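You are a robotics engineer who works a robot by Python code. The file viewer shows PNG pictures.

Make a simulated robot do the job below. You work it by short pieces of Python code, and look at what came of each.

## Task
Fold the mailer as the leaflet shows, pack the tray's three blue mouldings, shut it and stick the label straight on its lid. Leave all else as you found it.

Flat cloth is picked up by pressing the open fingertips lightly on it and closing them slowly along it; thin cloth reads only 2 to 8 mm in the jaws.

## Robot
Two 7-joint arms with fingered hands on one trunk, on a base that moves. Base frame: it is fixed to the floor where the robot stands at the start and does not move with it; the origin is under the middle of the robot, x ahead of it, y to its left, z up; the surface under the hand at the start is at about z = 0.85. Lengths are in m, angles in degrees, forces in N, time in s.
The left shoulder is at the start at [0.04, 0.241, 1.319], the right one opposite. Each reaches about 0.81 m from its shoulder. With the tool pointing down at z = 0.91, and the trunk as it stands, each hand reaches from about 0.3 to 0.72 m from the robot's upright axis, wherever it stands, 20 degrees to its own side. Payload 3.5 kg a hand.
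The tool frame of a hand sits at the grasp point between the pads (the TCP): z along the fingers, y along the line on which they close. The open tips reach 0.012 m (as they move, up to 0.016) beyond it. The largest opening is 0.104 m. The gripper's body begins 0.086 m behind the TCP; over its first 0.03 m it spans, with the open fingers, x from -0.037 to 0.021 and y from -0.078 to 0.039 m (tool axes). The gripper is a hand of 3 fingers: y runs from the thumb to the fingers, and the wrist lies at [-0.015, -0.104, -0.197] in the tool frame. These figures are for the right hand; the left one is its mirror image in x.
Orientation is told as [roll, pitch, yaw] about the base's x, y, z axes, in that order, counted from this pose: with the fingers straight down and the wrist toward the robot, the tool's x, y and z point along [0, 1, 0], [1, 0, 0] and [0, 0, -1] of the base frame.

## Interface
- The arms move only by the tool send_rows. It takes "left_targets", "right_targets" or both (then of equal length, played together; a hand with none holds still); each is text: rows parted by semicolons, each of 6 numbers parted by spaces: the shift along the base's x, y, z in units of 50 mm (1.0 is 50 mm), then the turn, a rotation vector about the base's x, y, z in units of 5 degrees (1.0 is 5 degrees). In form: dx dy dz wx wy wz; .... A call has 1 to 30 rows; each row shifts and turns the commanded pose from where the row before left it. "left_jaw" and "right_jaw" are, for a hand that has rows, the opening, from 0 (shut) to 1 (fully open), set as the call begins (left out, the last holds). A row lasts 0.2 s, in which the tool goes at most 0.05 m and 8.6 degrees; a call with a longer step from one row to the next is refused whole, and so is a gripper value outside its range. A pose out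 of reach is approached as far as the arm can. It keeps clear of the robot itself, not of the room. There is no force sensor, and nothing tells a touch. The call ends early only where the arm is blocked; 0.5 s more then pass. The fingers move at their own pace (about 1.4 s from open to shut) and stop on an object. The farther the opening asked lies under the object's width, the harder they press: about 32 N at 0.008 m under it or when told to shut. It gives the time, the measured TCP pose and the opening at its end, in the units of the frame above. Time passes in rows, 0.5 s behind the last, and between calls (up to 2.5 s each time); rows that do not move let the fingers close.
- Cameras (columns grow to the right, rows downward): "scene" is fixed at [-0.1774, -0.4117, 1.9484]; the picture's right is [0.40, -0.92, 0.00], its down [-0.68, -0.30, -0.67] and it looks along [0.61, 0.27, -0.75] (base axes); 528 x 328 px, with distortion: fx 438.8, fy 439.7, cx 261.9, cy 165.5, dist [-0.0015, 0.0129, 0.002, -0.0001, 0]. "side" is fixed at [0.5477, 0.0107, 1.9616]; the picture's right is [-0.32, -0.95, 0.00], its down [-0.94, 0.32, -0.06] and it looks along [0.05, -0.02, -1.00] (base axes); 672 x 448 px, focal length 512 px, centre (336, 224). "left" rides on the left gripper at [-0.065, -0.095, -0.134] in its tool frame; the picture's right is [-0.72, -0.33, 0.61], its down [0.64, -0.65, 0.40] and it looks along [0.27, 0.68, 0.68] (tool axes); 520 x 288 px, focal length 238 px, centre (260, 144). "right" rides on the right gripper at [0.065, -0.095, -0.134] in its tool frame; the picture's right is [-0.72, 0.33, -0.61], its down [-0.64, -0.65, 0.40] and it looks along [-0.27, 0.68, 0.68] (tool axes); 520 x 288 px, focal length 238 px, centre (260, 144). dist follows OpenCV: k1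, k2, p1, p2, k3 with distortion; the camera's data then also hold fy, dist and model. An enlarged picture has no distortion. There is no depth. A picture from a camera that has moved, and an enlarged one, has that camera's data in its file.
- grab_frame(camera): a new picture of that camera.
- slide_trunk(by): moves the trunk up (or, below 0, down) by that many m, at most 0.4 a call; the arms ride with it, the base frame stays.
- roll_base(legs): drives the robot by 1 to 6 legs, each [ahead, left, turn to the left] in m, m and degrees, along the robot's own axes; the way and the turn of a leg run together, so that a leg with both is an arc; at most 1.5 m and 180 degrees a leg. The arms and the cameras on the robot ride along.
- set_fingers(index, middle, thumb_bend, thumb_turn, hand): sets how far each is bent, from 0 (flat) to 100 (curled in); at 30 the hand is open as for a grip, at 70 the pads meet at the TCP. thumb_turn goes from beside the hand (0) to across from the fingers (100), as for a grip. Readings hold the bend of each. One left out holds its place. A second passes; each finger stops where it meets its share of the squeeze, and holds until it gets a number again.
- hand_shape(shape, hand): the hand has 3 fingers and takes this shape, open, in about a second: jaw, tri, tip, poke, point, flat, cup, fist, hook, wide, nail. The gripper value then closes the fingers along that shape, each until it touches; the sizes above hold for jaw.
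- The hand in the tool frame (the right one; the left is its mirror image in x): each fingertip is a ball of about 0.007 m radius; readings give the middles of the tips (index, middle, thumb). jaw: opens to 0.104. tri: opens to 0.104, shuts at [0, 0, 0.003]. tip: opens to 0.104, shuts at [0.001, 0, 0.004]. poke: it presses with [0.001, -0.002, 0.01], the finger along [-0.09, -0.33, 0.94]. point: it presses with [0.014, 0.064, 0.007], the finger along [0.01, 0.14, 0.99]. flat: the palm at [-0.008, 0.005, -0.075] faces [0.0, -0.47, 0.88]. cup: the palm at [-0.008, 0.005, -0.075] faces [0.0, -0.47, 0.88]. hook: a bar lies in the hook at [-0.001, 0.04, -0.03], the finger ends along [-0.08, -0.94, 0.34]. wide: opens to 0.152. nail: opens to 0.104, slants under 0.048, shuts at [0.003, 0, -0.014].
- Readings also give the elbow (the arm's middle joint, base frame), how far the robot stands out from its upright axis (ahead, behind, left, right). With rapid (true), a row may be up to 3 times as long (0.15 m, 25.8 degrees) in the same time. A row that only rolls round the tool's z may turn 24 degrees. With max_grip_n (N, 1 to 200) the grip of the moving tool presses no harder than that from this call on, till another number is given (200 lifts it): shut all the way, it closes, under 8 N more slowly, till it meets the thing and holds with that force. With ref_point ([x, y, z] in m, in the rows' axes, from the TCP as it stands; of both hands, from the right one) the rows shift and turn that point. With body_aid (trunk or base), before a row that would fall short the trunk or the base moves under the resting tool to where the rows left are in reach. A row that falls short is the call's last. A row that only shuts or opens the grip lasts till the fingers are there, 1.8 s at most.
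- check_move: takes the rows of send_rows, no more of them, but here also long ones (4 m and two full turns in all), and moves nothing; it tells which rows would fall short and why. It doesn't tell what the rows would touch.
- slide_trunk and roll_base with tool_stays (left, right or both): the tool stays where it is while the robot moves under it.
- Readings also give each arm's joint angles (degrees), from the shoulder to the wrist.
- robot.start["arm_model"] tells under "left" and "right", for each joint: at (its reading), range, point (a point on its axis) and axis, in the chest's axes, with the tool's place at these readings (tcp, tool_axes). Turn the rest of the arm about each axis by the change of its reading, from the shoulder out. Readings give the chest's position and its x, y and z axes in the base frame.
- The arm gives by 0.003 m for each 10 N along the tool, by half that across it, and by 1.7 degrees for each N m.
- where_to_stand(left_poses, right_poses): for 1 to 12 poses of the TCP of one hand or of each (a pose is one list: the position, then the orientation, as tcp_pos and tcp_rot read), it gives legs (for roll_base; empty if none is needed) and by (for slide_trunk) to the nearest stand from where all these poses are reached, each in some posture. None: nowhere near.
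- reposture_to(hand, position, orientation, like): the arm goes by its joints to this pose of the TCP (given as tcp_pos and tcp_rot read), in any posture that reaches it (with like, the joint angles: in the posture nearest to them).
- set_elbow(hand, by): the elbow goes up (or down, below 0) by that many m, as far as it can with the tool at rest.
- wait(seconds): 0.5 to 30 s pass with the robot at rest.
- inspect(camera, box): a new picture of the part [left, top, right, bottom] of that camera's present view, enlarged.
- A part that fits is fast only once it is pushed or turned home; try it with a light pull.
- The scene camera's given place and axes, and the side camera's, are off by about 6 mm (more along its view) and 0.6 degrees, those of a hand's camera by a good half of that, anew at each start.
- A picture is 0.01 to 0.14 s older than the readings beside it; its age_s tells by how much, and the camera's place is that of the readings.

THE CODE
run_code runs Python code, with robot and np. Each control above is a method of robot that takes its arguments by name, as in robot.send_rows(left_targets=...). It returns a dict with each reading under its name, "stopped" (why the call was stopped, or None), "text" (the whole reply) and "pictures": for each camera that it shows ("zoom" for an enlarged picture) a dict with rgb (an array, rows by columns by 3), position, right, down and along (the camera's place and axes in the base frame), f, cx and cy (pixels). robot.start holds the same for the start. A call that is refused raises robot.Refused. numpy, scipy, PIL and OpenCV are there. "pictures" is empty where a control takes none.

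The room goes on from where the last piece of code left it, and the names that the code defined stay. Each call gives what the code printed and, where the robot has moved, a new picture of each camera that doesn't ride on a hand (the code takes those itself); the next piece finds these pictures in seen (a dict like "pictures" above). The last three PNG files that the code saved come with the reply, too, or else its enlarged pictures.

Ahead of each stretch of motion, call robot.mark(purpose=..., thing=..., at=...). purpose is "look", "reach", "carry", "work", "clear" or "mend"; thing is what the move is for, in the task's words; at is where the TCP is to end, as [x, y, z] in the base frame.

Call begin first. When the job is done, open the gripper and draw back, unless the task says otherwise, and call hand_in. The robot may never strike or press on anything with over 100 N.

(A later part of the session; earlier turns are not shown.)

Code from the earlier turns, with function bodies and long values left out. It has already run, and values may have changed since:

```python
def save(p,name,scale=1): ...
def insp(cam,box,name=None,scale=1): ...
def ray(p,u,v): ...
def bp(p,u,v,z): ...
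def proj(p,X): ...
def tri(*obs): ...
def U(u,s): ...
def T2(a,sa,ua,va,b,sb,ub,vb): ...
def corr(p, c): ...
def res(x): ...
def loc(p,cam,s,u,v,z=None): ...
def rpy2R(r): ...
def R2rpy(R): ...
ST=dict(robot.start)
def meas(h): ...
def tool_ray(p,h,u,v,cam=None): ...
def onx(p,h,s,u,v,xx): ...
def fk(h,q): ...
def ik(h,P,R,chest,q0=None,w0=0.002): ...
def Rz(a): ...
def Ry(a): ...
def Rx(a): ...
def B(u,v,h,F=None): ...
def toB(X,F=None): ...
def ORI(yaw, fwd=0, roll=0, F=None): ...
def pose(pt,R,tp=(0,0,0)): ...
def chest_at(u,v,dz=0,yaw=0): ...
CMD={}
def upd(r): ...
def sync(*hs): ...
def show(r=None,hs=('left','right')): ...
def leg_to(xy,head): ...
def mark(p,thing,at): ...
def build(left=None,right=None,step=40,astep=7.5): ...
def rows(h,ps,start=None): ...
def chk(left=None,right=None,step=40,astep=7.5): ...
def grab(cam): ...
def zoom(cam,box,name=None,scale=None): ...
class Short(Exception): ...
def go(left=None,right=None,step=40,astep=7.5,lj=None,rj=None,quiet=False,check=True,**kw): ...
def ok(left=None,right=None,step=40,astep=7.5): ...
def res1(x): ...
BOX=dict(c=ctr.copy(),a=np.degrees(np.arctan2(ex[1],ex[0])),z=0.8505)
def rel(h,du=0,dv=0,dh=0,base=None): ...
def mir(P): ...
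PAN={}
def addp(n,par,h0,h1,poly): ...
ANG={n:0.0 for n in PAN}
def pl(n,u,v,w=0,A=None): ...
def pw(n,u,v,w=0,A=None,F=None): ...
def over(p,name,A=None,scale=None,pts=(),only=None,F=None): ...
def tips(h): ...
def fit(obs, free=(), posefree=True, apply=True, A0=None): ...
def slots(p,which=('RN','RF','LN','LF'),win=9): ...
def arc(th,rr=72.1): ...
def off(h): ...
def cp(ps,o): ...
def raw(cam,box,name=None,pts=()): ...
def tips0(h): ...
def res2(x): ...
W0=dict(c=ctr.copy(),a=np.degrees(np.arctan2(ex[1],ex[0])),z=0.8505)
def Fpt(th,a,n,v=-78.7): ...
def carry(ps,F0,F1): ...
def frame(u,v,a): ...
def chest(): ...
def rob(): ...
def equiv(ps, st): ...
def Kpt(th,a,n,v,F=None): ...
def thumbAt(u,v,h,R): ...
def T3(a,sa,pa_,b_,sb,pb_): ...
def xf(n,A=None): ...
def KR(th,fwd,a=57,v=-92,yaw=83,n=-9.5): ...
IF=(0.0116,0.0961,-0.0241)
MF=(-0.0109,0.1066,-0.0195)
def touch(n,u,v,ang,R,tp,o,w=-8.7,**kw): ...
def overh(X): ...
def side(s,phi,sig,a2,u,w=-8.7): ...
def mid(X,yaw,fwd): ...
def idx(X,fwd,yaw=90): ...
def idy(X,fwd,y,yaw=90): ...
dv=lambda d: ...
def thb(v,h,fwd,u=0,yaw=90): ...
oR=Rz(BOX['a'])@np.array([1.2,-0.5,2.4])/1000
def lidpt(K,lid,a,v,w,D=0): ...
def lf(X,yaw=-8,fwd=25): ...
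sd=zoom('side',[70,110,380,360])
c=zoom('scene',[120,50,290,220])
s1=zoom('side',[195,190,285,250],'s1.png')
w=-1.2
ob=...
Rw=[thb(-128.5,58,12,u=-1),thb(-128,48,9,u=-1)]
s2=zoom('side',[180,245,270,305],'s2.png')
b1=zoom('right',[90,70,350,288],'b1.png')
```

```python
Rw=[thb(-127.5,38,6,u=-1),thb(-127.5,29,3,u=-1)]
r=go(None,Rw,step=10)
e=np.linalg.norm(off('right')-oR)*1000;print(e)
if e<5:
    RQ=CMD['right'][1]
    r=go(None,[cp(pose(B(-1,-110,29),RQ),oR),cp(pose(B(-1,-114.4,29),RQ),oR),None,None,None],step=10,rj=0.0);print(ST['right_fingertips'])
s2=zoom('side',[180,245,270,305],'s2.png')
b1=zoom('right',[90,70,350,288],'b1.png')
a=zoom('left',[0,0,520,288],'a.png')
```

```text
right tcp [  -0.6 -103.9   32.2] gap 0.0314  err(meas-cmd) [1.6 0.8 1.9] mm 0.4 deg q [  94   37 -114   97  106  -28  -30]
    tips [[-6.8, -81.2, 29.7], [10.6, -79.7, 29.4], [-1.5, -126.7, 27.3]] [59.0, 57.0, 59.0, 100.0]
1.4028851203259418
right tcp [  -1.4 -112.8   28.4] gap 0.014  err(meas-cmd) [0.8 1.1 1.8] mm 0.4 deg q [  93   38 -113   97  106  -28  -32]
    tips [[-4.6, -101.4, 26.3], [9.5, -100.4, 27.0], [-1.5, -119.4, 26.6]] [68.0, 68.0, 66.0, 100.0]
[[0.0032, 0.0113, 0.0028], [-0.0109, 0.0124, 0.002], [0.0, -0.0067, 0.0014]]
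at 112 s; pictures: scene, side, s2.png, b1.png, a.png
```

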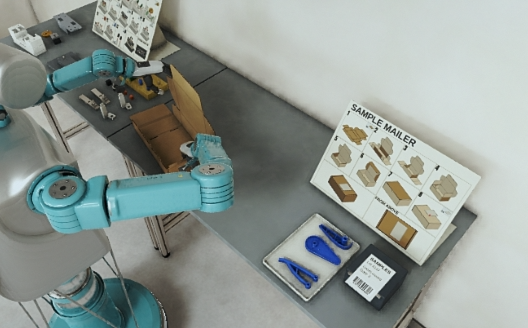

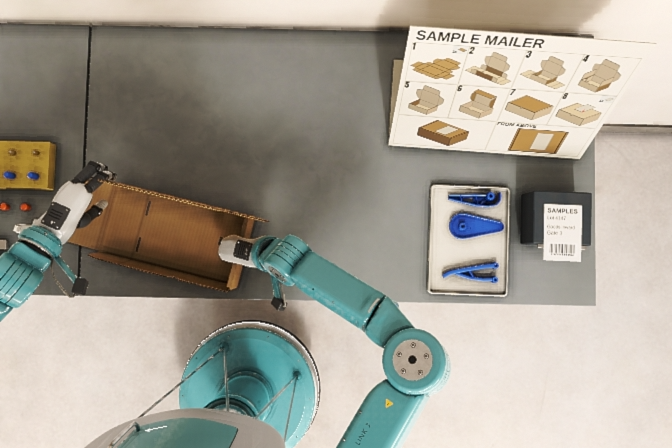

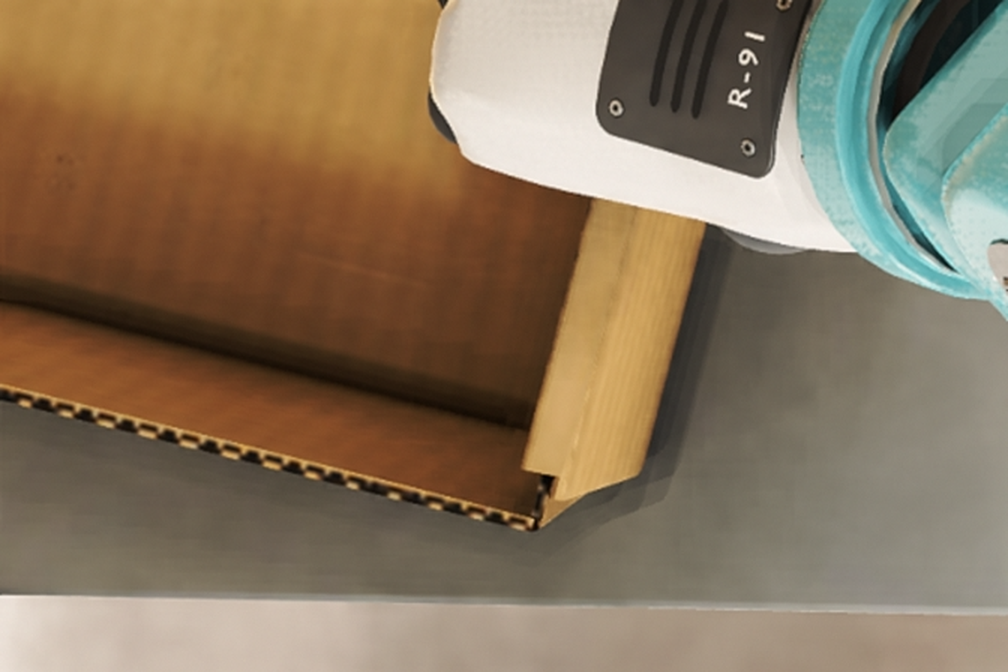

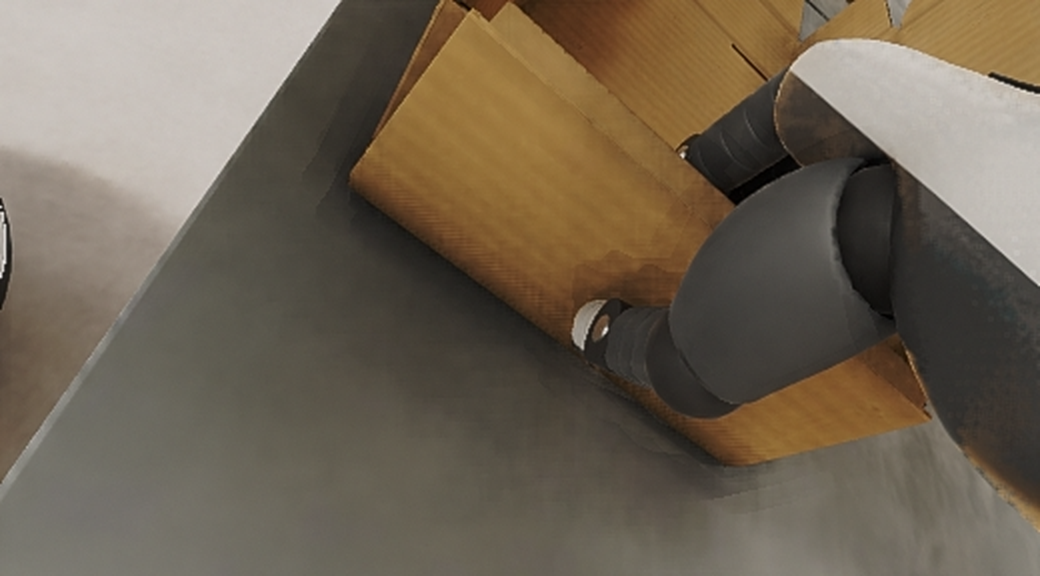

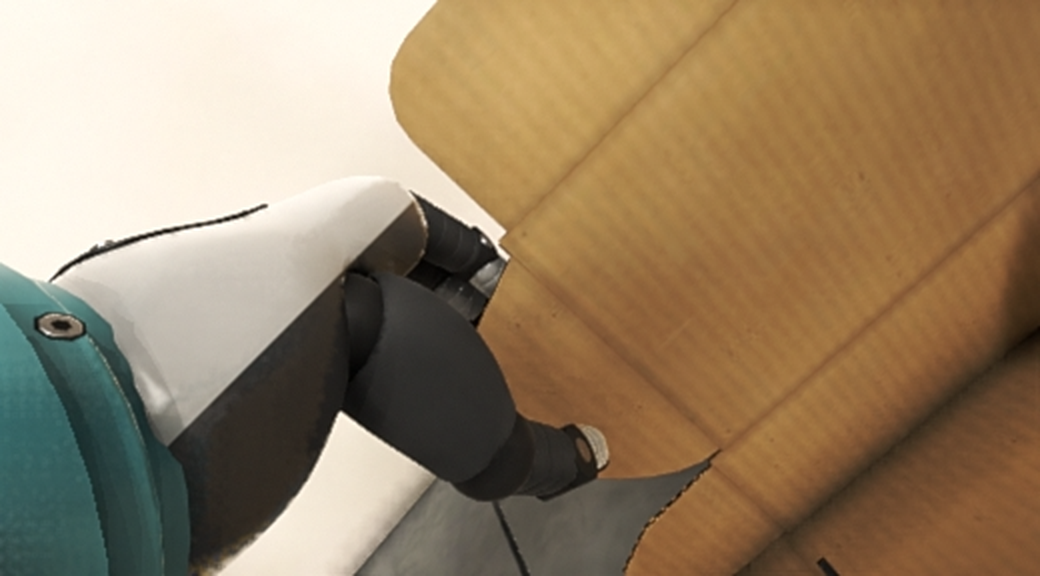

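```python
sd=zoom('side',[70,110,380,360])
ANG.update(OR=90,SR=90,IR=90,FeR=90,KeR=90,DL=0)
fit(slots(sd,('LN','LF'),win=12)+[(s2,1.5,557,501,'OR',-77.5,-190.8,w),(s2,1.5,641,474,'OR',-77.5,-117.6,w),(s2,1.5,535,523,'F',-148.6,-114.7,0),(s2,1.5,524,469,'SR',-73.2,-197.2,w)],free=('F','OR','SR'))
ANG['IR']=270-ANG['OR']-ANG['SR']
F2=frame(-42,-45,14)
def mirt(t): return (-t[0],t[1],t[2])
IFL,MFL=mirt(IF),mirt(MF)
rp=rel('right',0,0,1)
Fm=dict(c=(BOX['c']+F2['c'])/2,a=(BOX['a']+F2['a'])/2,z=BOX['z'])
Rw=[None,None,carry(rp,BOX,Fm),carry(rp,BOX,F2)]
Lend=pose(B(125,250,135,F2),ORI(-80,8,F=F2),IFL)
Lw=[rel('left',34,8,0),rel('left',34,62,0),(0.5*(rel('left',34,62,0)[0]+Lend[0]),ORI(-30,16)),Lend]
print([np.round(toB(p_[0],W0)) for p_ in Lw]);print(ok(Lw,Rw))
over(sd,'s.png')
```

```text
pose [-30.3  18.9] -13.68 {'F': 85.5, 'OR': 91.0, 'SR': 113.4} res mm [ 0.5 -2.9 -0.9  2.6 -0.   0.2  0.1  0.1  0.4  0.1 -0.  -0.1]
[array([ 93., 132., 175.]), array([106., 185., 175.]), array([ 49., 251., 136.]), array([ -8., 316.,  98.])]
['every row is in reach']
at 112 s; pictures: scene, side, s.png
```

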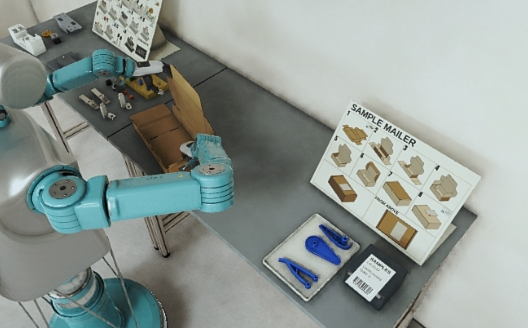

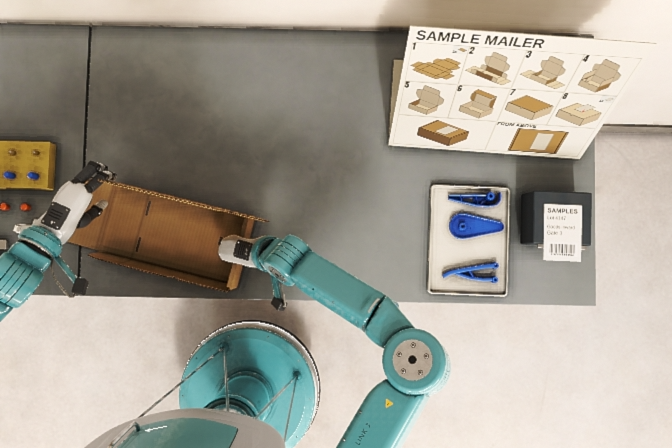

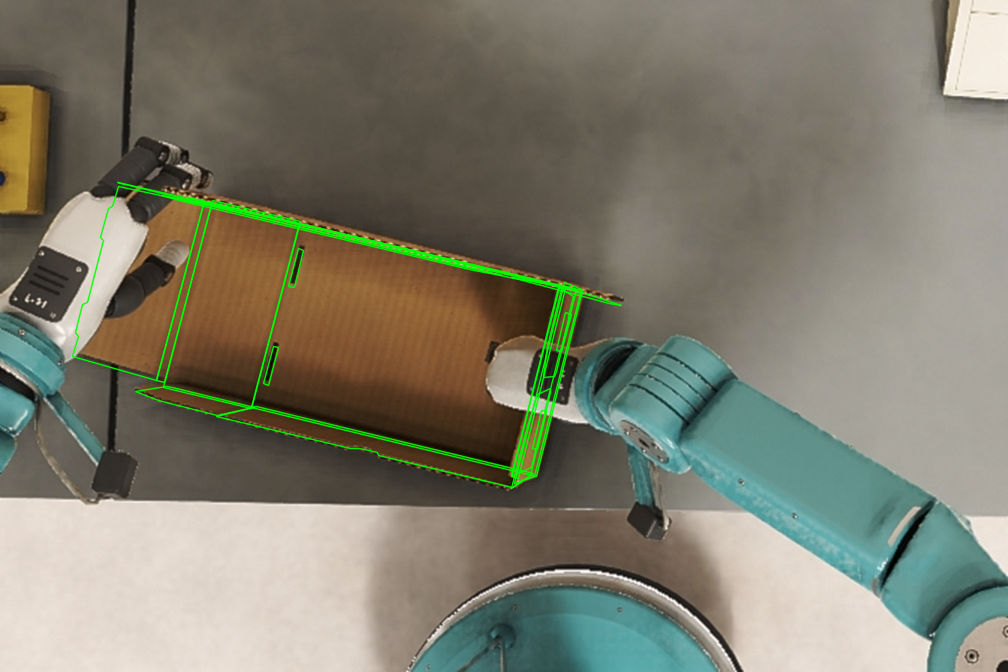

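```python
ANG.update(SR=90,IR=90,OR=90)
mark('carry','mailer',Rw[-1][0])
r=go(Lw,Rw,step=[20,30,30,30],astep=6)
BOX.update(F2)
r=upd(robot.hand_shape(shape='flat',hand='left'))
ANG.update(K=84,lid=-1)
sd=zoom('side',[70,130,380,380]);over(sd,'s.png')
a=zoom('left',[0,0,520,288]);over(a,'a.png')
show()
```

```text
left tcp [-50.5 291.7 100.3] gap 0.0439  err(meas-cmd) [-1.9 -2.7  2.5] mm 0.2 deg q [ 51  58 -39  84 103 -69 -56]
    tips [[-37.2, 264.8, 100.4], [-24.7, 276.4, 100.7], [-67.6, 313.5, 93.6]] [54.0, 54.0, 52.0, 100.0]
right tcp [  59.  -170.5   28.9] gap 0.0083  err(meas-cmd) [1.5 1.6 1.3] mm 0.5 deg q [ 82  32 -95  63 127 -66 -87]
    tips [[49.9, -165.2, 26.5], [63.0, -157.0, 27.6], [63.3, -177.5, 27.4]] [69.0, 69.0, 67.0, 100.0]
left tcp [117.5 341.3 100.4] gap 0.0961  err(meas-cmd) [-2.9 -1.1  2.6] mm 0.4 deg q [ 51  58 -39  84 103 -69 -56]
    tips [[123.2, 253.5, 131.6], [146.4, 247.3, 128.2], [81.7, 287.5, 153.4]] [5.0, 4.0, 34.0, 21.0]
right tcp [  -0.1 -119.4   28.9] gap 0.0082  err(meas-cmd) [2.2 0.6 1.3] mm 0.3 deg q [ 83  32 -95  63 127 -66 -87]
    tips [[-5.7, -110.5, 26.5], [9.6, -109.2, 27.4], [0.5, -127.5, 27.5]] [69.0, 70.0, 67.0, 100.0]
at 116 s; pictures: scene, side, s.png, a.png
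```

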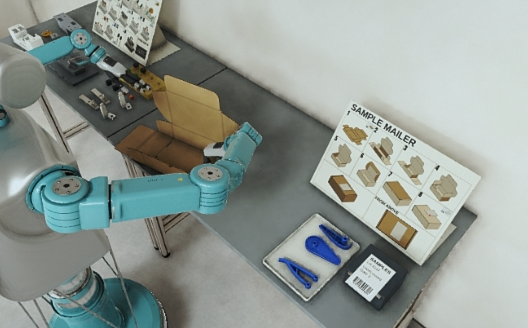

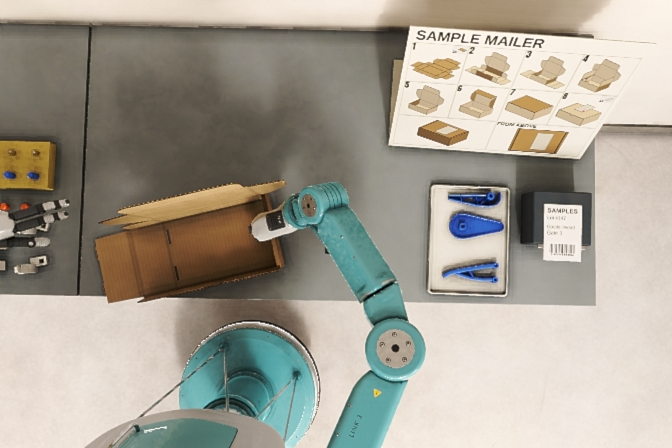

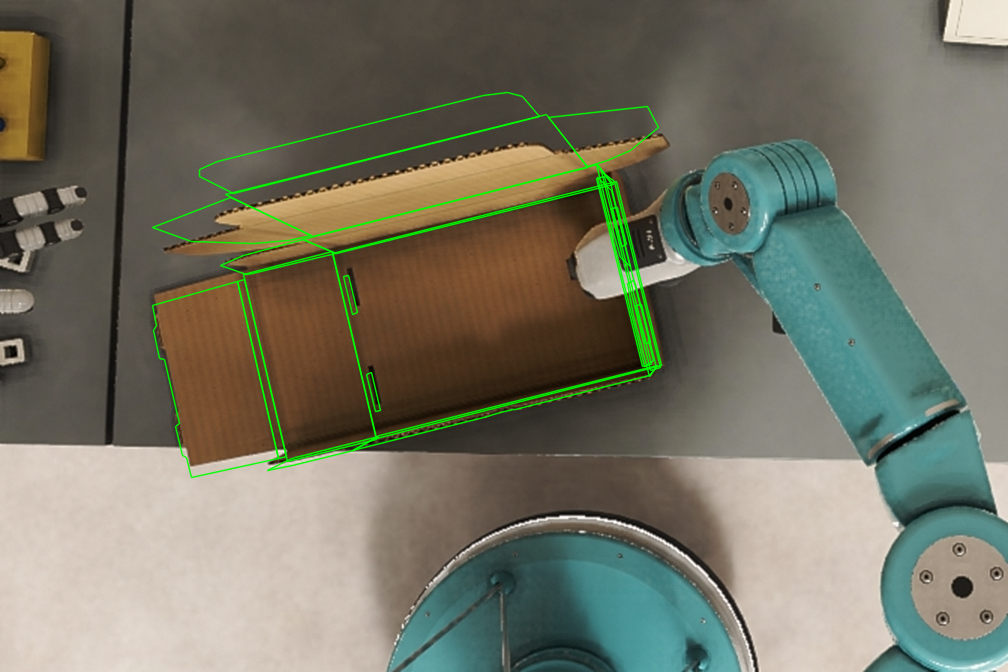

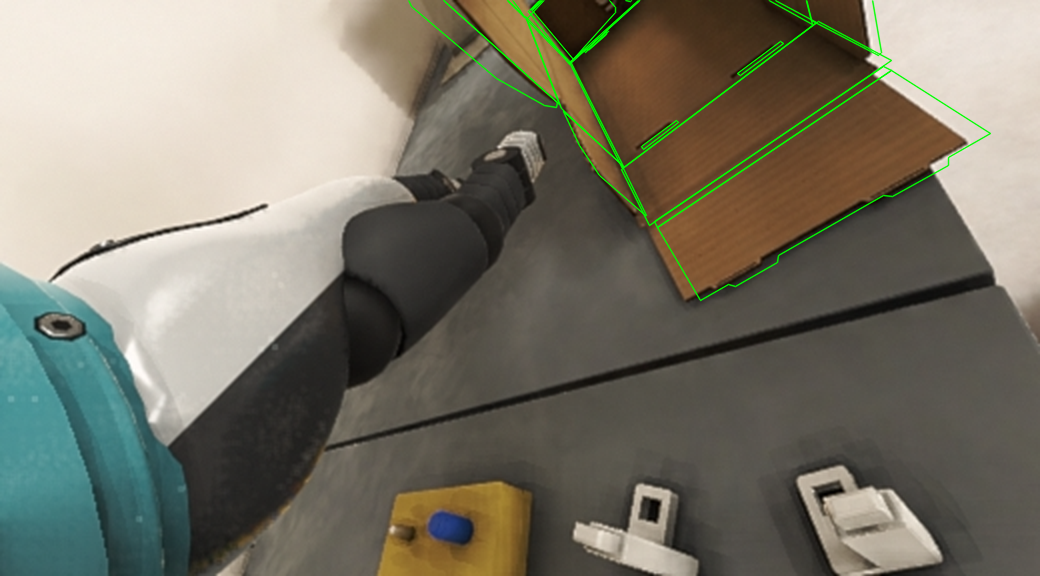

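```python
fit(slots(sd,('LN','LF'),win=12)+[(sd,1.5,153,293,'IL',70.7,267.7),(sd,1.5,189,466,'IL',-70.7,267.7),(sd,1.5,163,250,'DL',269,170,0),(sd,1.5,664,136,'DR',269,-170,0),(sd,1.5,268,463,'FeL',-131.3,186.4,0),(sd,1.5,660,365,'OR',-77.5,-117.6,w),(sd,1.5,619,180,'OR',77.5,-117.6,w),(a,2,600,178,'KeL',131.3,186.4,0)],free=('F','K','lid'))
print(overh(B(-70.7,267.7,0)),overh(B(-63,255,0)));show(None,['right'])
pb_=np.r_[toB(np.r_[BOX['c'],0],W0)[:2],BOX['a']-W0['a']]
F3=frame(pb_[0]-8,pb_[1],pb_[2]+1.5);print(overh(B(-70.7,267.7,0,F3)),overh(B(-63,255,0,F3)))
```

```text
pose [-39.9 -46.3] 12.85 {'F': 86.1, 'K': 89.8, 'lid': 0.7} res mm [-2.1 -7.6 -0.3  1.7  0.5  2.2  0.4  1.8 -0.8 -0.4 -2.7  1.2 -1.6  0.4  2.8  1.4  1.7 -0.3 -2.3 -3.1]
17.254975900426768 6.6591728008114455
right tcp [   0.5 -117.6   28.9] gap 0.0082  err(meas-cmd) [2.2 0.7 1.3] mm 0.3 deg q [ 83  32 -95  63 127 -66 -87]
    tips [[-5.2, -108.8, 26.5], [10.0, -107.3, 27.4], [1.3, -125.7, 27.5]] [69.0, 70.0, 67.0, 100.0]
31.540515141754142 20.675915298285098
at 116 s; pictures: none, as the robot has not moved
```

```python
fit([(sd,1.5,354,287,'base',40.4,111.2),(sd,1.5,374,389,'base',-40.4,111.2),(sd,1.5,153,293,'IL',70.7,267.7),(sd,1.5,189,466,'IL',-70.7,267.7),(sd,1.5,660,365,'OR',-77.5,-117.6,w),(sd,1.5,619,180,'OR',77.5,-117.6,w)])
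pb_=np.r_[toB(np.r_[BOX['c'],0],W0)[:2],BOX['a']-W0['a']]
F3=frame(pb_[0]-6,pb_[1],pb_[2]+1.5);print(overh(B(-70.7,267.7,0,F3)),overh(B(-63,255,0,F3)))
oR=off('right');oL=off('left')
RE=ORI(-85,2,F=F3)
r=go([cp(pose(B(112,225,75,F3),ORI(-83,4,F=F3),IFL),oL)],[carry(CMD['right'],BOX,F3)],step=25)
BOX.update(F3)
RH=ORI(90,-3)
mark('reach','mailer left back ear',pose(B(94,168,38),RE,IFL)[0])
r=go([None,cp(pose(B(102,198,45),RE,IFL),oL),cp(pose(B(95,170,38),RE,IFL),oL)],[cp(pose(B(0,-106,27),ORI(90,0)),oR),cp(pose(B(0,-93,22),RH),oR),cp(pose(B(0,-93,12),RH),oR)],step=[7,10,8],rj=0.8)
print(ST['left_fingertips'])
sd=zoom('side',[70,130,380,380]);over(sd,'s.png',pts=tips('left'))
a=zoom('left',[0,0,520,288]);over(a,'a.png')
b=zoom('right',[0,0,520,288],'b.png')
```

```text
pose [-39.3 -45.8] 12.71 {} res mm [-2.   0.4 -1.3 -2.7  0.1  1.  -0.3  0.6  2.1  1.2  1.4 -0.6]
28.443942609672675 17.603168739758157
left tcp [ 99.2 323.6  43.9] gap 0.0  err(meas-cmd) [-1.5 -1.6  2.3] mm 0.5 deg q [ 49  54 -43  82  97 -67 -57]
    tips [[102.0, 228.1, 75.7], [126.0, 222.4, 70.5], [68.0, 264.9, 94.9]] [0.0, 0.0, 70.0, 0.0]
right tcp [  -3.2 -116.7   27.8] gap 0.0079  err(meas-cmd) [1.6 0.7 0.2] mm 0.2 deg q [ 83  32 -95  63 127 -67 -87]
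    tips [[-9.2, -108.1, 25.4], [7.1, -106.4, 26.2], [-3.3, -124.4, 25.1]] [70.0, 70.0, 67.0, 100.0]
left tcp [ 98.2 266.2   7.9] gap 0.0  err(meas-cmd) [-3.  -0.8 -0. ] mm 0.4 deg q [ 50  48 -49  83  90 -62 -52]
    tips [[94.7, 169.7, 36.5], [118.2, 162.6, 31.0], [63.1, 208.0, 57.0]] [0.0, 0.0, 70.0, 0.0]
right tcp [  0.4 -93.1  16. ] gap 0.0809  err(meas-cmd) [2.6 0.5 5.3] mm 0.8 deg q [  85   29 -100   68  122  -61  -80]
    tips [[-6.0, -44.1, 10.1], [11.2, -45.1, 10.5], [-0.2, -143.6, 15.5]] [38.0, 39.0, 39.0, 98.0]
[[-0.0122, 0.0968, -0.0248], [0.0106, 0.1058, -0.0189], [-0.0401, 0.0567, -0.0469]]
at 119 s; pictures: scene, side, s.png, a.png, b.png
```

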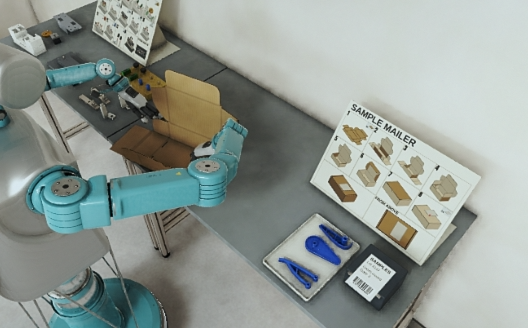

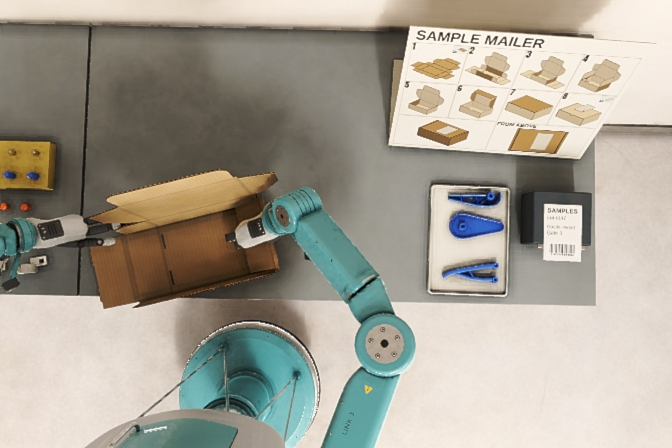

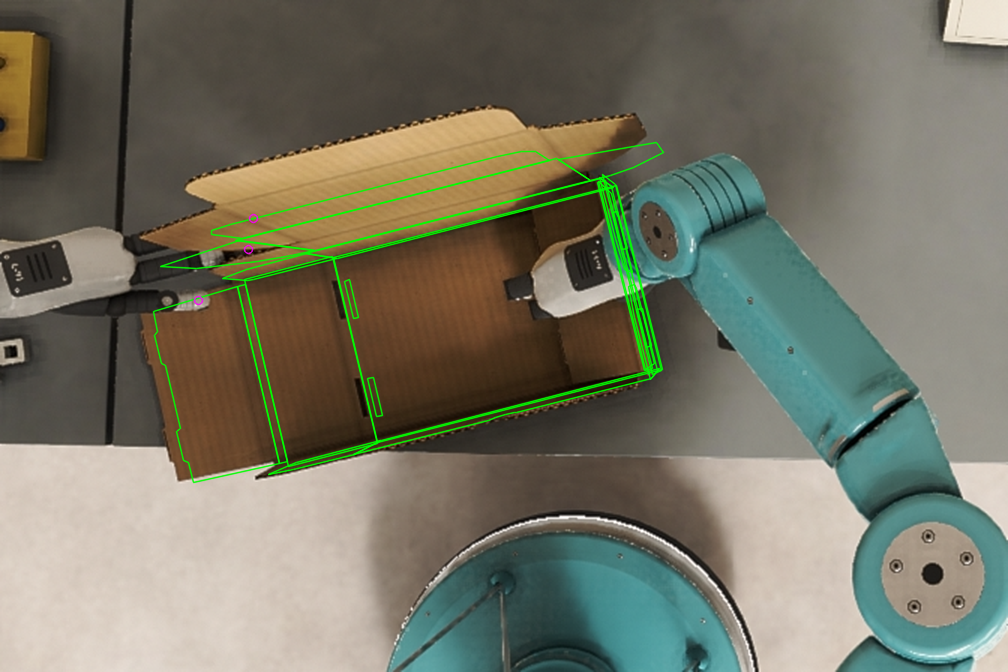

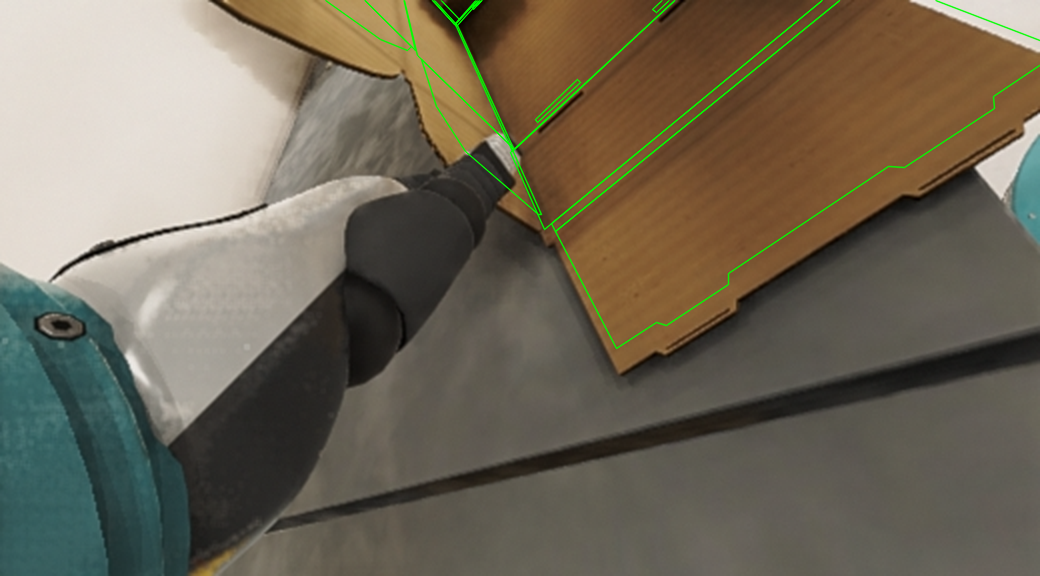

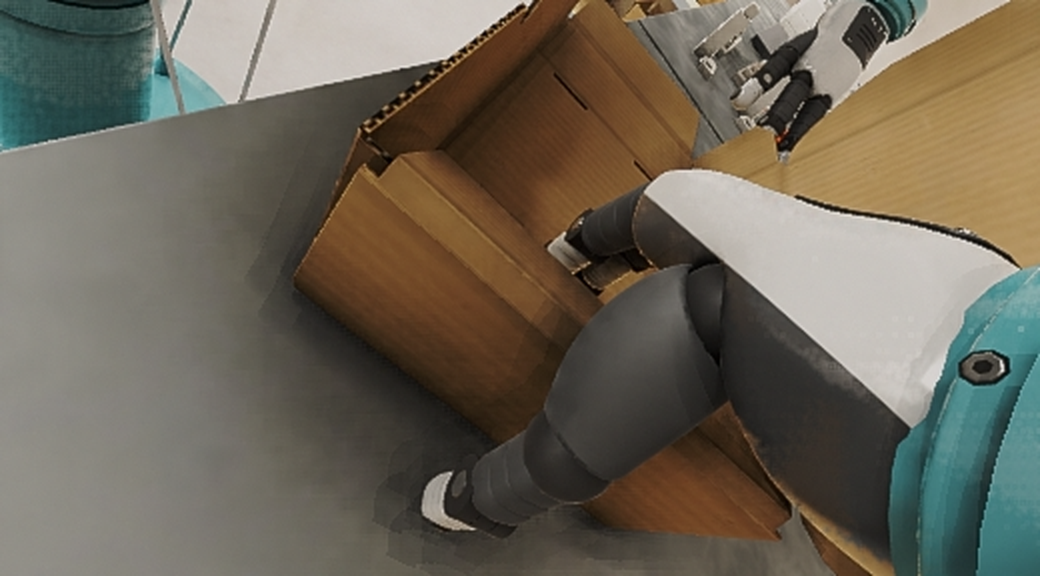

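```python
b1=zoom('right',[135,45,245,150],'b1.png')
s2=zoom('side',[235,240,290,285],'s2.png')
s1=zoom('side',[225,185,280,230],'s1.png')
```

```text
at 119 s; pictures: b1.png, s2.png, s1.png
```

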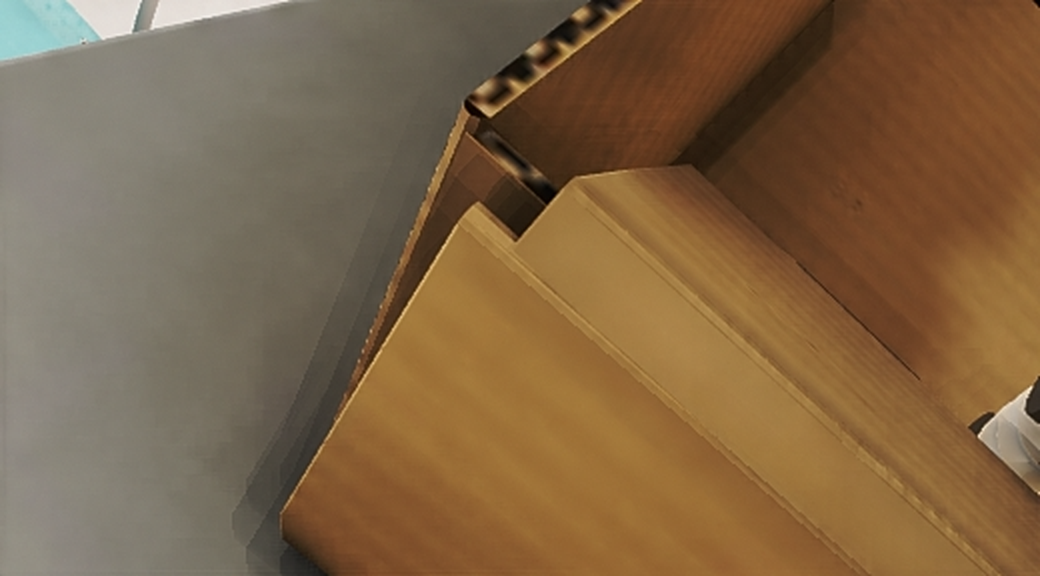

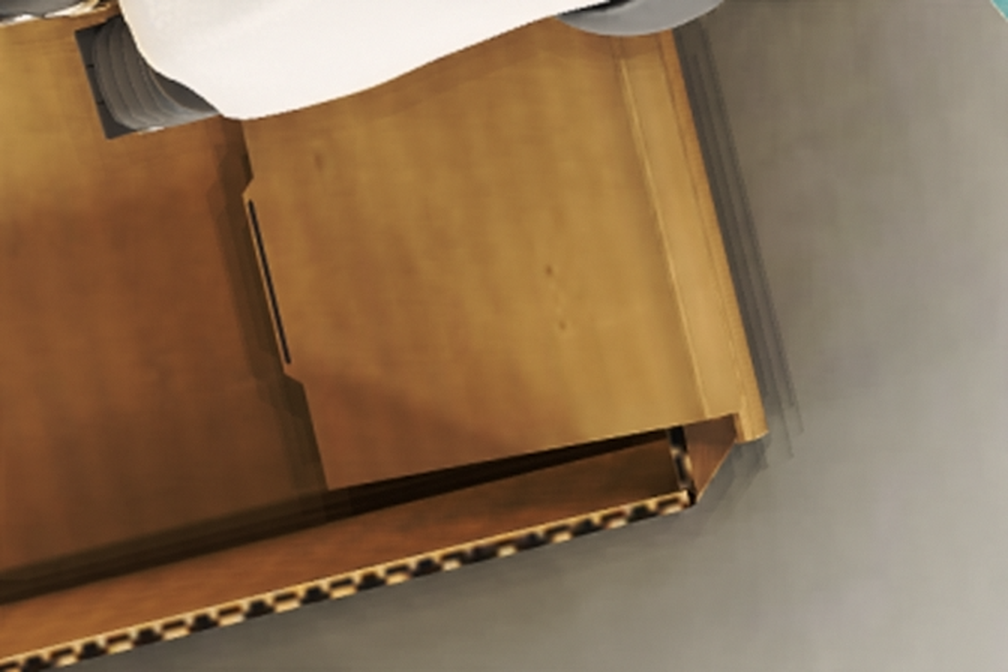

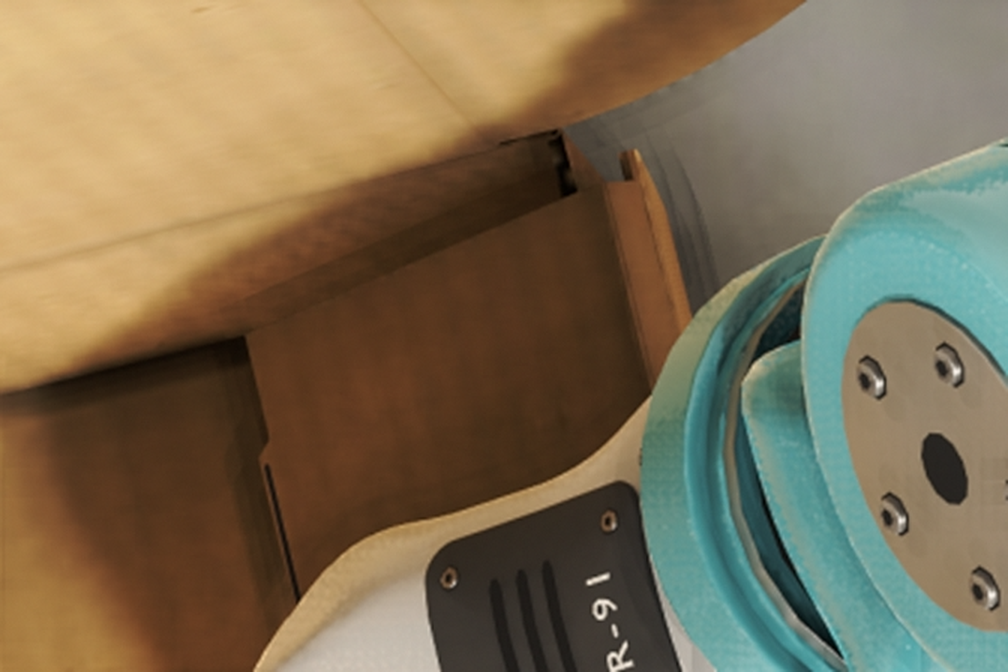

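```python
import inspect as _i
print(ANG); print(BOX)
show()
```

```text
{'base': 0.14304857164226395, 'F': 86.08416298664272, 'K': 89.75527707096478, 'lid': 0.6990390038240116, 'T': 0.0, 'FeL': 0.0, 'KeL': 0.0, 'OL': 0.0, 'SL': 0.0, 'IL': 0.0, 'DL': 0, 'FeR': 90, 'KeR': 90, 'OR': 90, 'SR': 90, 'IR': 90, 'DR': 1.8407257645160837}
{'c': array([0.63441196, 0.23880761]), 'a': -4.079059519707478, 'z': 0.8505}
left tcp [ 98.2 266.2   7.9] gap 0.0  err(meas-cmd) [-3.  -0.8 -0. ] mm 0.4 deg q [ 50  48 -49  83  90 -62 -52]
    tips [[94.7, 169.7, 36.5], [118.2, 162.6, 31.0], [63.1, 208.0, 57.0]] [0.0, 0.0, 70.0, 0.0]
right tcp [  0.4 -93.1  16. ] gap 0.0809  err(meas-cmd) [2.6 0.5 5.3] mm 0.8 deg q [  85   29 -100   68  122  -61  -80]
    tips [[-6.0, -44.1, 10.1], [11.2, -45.1, 10.5], [-0.2, -143.6, 15.5]] [38.0, 39.0, 39.0, 98.0]
at 119 s; pictures: none, as the robot has not moved
```

```python
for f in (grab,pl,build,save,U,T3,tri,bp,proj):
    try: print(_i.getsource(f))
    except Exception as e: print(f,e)
print({k:{a:b for a,b in v.items()} for k,v in PAN.items()})
ps=grab('side','a_side.png'); pc=grab('scene','a_scene.png'); pr=grab('right','a_right.png')
```

```text
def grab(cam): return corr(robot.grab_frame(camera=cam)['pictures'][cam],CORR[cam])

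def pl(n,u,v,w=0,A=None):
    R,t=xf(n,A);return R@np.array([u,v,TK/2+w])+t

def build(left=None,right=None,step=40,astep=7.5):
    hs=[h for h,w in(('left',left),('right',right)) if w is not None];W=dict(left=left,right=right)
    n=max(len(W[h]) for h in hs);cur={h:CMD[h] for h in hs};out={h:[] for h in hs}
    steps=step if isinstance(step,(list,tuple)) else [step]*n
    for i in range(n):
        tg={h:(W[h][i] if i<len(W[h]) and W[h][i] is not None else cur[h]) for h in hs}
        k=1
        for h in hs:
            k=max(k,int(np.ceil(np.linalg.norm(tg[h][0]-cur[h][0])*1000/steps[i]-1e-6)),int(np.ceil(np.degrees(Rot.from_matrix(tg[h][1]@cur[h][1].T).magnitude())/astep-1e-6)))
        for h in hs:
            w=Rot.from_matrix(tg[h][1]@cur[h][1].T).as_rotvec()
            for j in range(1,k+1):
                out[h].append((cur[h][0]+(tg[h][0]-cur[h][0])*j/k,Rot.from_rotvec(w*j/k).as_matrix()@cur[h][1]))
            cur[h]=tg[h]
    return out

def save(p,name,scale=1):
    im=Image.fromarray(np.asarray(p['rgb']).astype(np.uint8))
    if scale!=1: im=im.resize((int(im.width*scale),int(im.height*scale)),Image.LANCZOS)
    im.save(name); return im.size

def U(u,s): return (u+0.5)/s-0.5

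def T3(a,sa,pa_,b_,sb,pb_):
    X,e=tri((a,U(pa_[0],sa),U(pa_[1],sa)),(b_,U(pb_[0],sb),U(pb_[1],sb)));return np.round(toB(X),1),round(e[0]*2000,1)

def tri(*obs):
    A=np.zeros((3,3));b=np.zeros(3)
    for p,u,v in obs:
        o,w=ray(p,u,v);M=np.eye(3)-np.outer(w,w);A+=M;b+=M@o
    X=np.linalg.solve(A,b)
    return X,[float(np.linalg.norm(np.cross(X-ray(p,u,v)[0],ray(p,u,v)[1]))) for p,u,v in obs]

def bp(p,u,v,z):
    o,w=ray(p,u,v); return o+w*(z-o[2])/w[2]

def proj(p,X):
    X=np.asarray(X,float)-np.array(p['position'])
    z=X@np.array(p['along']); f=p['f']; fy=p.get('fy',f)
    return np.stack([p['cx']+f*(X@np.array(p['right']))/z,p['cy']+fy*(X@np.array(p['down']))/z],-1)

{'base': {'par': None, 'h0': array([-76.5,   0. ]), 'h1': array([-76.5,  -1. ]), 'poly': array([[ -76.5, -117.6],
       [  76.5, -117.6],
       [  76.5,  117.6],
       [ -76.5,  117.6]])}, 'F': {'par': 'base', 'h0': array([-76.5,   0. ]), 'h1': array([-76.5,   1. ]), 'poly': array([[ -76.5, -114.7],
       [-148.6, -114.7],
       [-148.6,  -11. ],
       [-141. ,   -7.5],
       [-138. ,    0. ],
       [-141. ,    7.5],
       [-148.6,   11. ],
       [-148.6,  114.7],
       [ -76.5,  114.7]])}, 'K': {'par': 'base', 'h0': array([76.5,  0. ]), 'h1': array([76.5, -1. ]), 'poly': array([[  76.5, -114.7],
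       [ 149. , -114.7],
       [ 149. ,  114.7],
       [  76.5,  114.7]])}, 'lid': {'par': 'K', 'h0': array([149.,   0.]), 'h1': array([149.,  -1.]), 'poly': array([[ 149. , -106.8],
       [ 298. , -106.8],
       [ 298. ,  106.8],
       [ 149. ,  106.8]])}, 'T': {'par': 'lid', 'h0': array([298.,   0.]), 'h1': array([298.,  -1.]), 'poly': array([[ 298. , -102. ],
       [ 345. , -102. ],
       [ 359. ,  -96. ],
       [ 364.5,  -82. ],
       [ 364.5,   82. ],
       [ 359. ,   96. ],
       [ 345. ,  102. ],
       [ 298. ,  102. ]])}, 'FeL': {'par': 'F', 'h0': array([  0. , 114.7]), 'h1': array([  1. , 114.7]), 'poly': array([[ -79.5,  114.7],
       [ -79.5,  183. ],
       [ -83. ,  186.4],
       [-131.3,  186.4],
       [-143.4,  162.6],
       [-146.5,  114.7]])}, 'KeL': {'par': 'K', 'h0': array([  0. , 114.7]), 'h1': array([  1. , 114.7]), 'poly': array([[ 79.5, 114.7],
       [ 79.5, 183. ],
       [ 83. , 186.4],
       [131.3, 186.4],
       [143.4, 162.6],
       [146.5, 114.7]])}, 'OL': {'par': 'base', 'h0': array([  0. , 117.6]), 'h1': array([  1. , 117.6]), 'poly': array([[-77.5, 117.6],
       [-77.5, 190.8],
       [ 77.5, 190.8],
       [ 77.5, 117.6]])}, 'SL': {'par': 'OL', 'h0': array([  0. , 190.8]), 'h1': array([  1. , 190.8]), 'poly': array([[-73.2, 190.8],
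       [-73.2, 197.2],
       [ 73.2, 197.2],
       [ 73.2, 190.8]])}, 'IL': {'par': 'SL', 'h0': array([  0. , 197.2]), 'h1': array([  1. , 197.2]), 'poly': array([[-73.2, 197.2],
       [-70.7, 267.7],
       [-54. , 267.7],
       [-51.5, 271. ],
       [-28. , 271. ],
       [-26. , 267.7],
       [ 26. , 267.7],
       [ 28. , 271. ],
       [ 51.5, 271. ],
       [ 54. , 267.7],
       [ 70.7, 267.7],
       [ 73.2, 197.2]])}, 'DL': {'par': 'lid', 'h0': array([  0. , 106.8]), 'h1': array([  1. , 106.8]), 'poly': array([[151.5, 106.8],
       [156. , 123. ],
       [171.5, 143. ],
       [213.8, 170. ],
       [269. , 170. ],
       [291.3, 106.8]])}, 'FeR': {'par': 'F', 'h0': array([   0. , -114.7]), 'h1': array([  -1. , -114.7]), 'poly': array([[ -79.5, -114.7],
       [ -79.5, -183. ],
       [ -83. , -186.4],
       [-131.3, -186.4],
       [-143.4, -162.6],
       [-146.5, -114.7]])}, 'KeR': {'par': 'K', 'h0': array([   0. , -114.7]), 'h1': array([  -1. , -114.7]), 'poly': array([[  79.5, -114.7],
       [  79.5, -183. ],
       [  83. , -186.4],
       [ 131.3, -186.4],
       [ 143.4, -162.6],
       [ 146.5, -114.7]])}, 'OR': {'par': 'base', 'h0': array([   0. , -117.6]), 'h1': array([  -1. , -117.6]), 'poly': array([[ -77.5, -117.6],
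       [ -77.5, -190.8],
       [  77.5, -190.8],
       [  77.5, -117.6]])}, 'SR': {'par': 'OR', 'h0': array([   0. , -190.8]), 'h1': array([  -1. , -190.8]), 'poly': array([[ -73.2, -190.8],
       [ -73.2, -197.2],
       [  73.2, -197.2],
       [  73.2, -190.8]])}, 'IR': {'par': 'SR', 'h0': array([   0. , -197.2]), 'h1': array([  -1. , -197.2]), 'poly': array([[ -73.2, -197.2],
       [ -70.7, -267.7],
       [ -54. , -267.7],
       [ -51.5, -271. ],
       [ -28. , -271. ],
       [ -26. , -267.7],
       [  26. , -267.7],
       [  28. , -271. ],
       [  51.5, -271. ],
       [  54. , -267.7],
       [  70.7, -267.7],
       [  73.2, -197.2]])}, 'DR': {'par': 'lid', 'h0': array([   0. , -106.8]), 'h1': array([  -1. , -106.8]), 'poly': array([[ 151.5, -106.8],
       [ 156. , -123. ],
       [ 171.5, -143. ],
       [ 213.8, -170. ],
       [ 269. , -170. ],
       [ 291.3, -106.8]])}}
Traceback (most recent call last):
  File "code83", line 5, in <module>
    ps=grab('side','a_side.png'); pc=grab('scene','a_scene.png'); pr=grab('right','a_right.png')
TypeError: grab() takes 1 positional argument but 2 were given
at 119 s; pictures: none, as the robot has not moved
```

```python
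ps=grab('side'); pc=grab('scene'); pr=grab('right')
save(ps,'a_side.png',1.5); save(pc,'a_scene.png',2); save(pr,'a_right.png',2)
```

```text
at 119 s; pictures: a_side.png, a_scene.png, a_right.png
```

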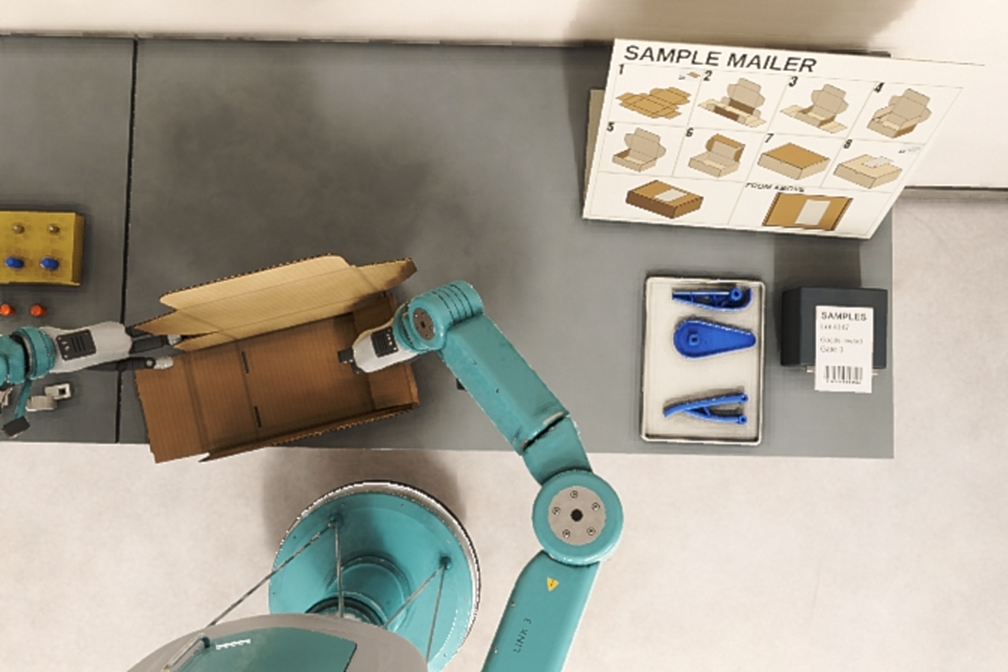

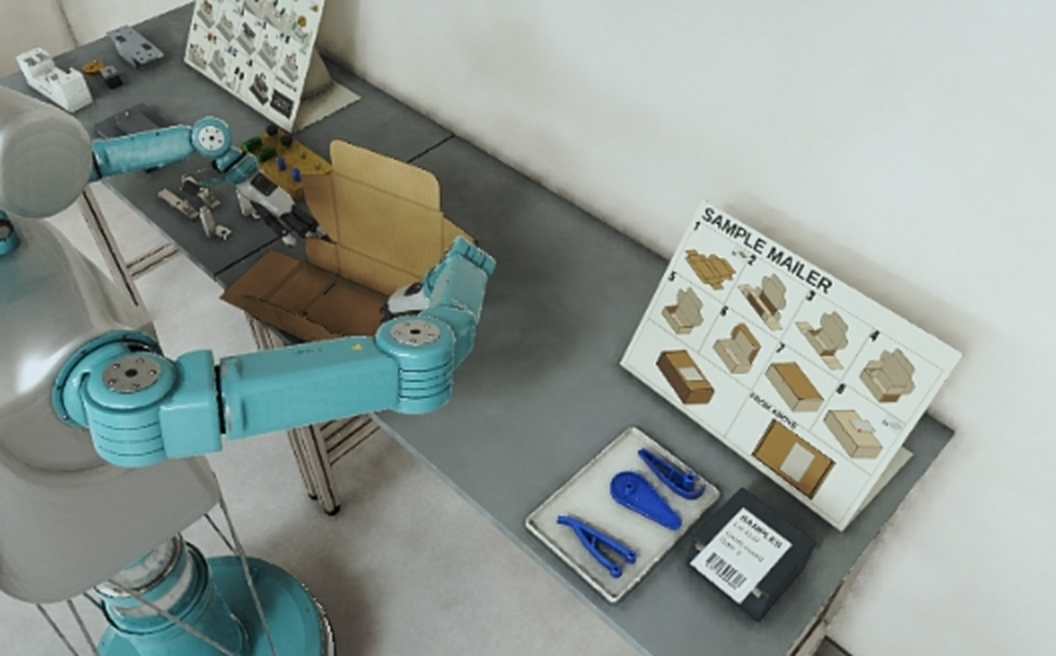

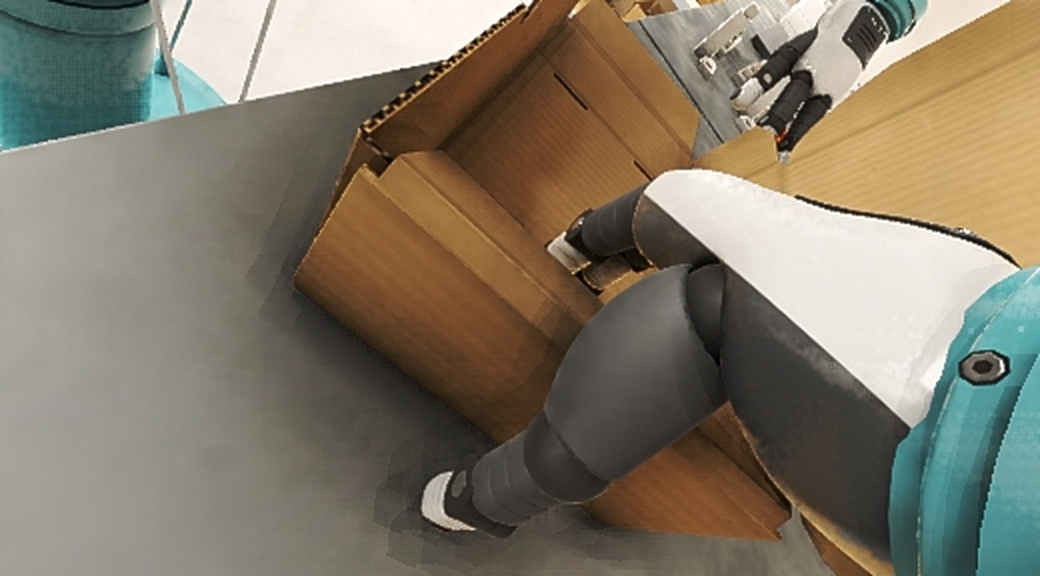

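```python
z0=zoom('side',[80,150,300,320],'z0.png')
obs=slots(z0,('LN','LF'),win=14)
print([(round(o[2],1),round(o[3],1)) for o in obs])
obs+=[(s2,1.5,328,489,'IR',-70.7,-267.7,-1.2),(s2,1.5,703,421,'SR',-73.2,-197.2,-1.2),(s2,1.5,735,414,'SR',-73.2,-190.8,-1.2),(s2,1.5,748,441,'OR',-77.5,-190.8,0),(s2,1.5,766,435,'OR',-77.5,-117.6,-1.2),(s2,1.5,692,500,'F',-148.6,-114.7,0),
(s1,1.5,246,336,'IR',70.7,-267.7,-1.2),(s1,1.5,606,183,'SR',73.2,-197.2,-1.2),(s1,1.5,638,181,'SR',73.2,-190.8,-1.2),(s1,1.5,630,150,'OR',77.5,-190.8,0),
(b1,2,470,208,'OR',-77.5,-190.8,-1.2),(b1,2,517,243,'SR',-73.2,-190.8,-1.2),(b1,2,577,178,'SR',-73.2,-197.2,-1.2),(b1,2,692,165,'IR',-70.7,-267.7,-1.2),(b1,2,282,520,'OR',-77.5,-117.6,-1.2)]
A0=dict(ANG);A0.update(OR=82,SR=60,IR=70)
fit(obs,('F','OR','SR','IR'),A0=A0,apply=False)
save(b1,'b1.png',2);save(s2,'s2.png',1.5)
```

```text
[(301.0, 354.5), (267.0, 240.2)]
pose [-49.6 -37.6] 14.65 {'F': 85.1, 'OR': 85.9, 'SR': 43.3, 'IR': 86.9} res mm [ -7.6 -10.3   0.9   5.1   1.5   1.7   1.9   0.    2.   -0.3   0.5   0.5   1.8  -0.3   1.6  -0.4  -1.1   1.6  -1.5   1.5  -1.2   1.2  -2.    1.6  -0.1   1.1   0.2   0.7  -0.4   1.   -0.9  -0.6  -0.9
   1.8]
at 119 s; pictures: z0.png, b1.png, s2.png
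```

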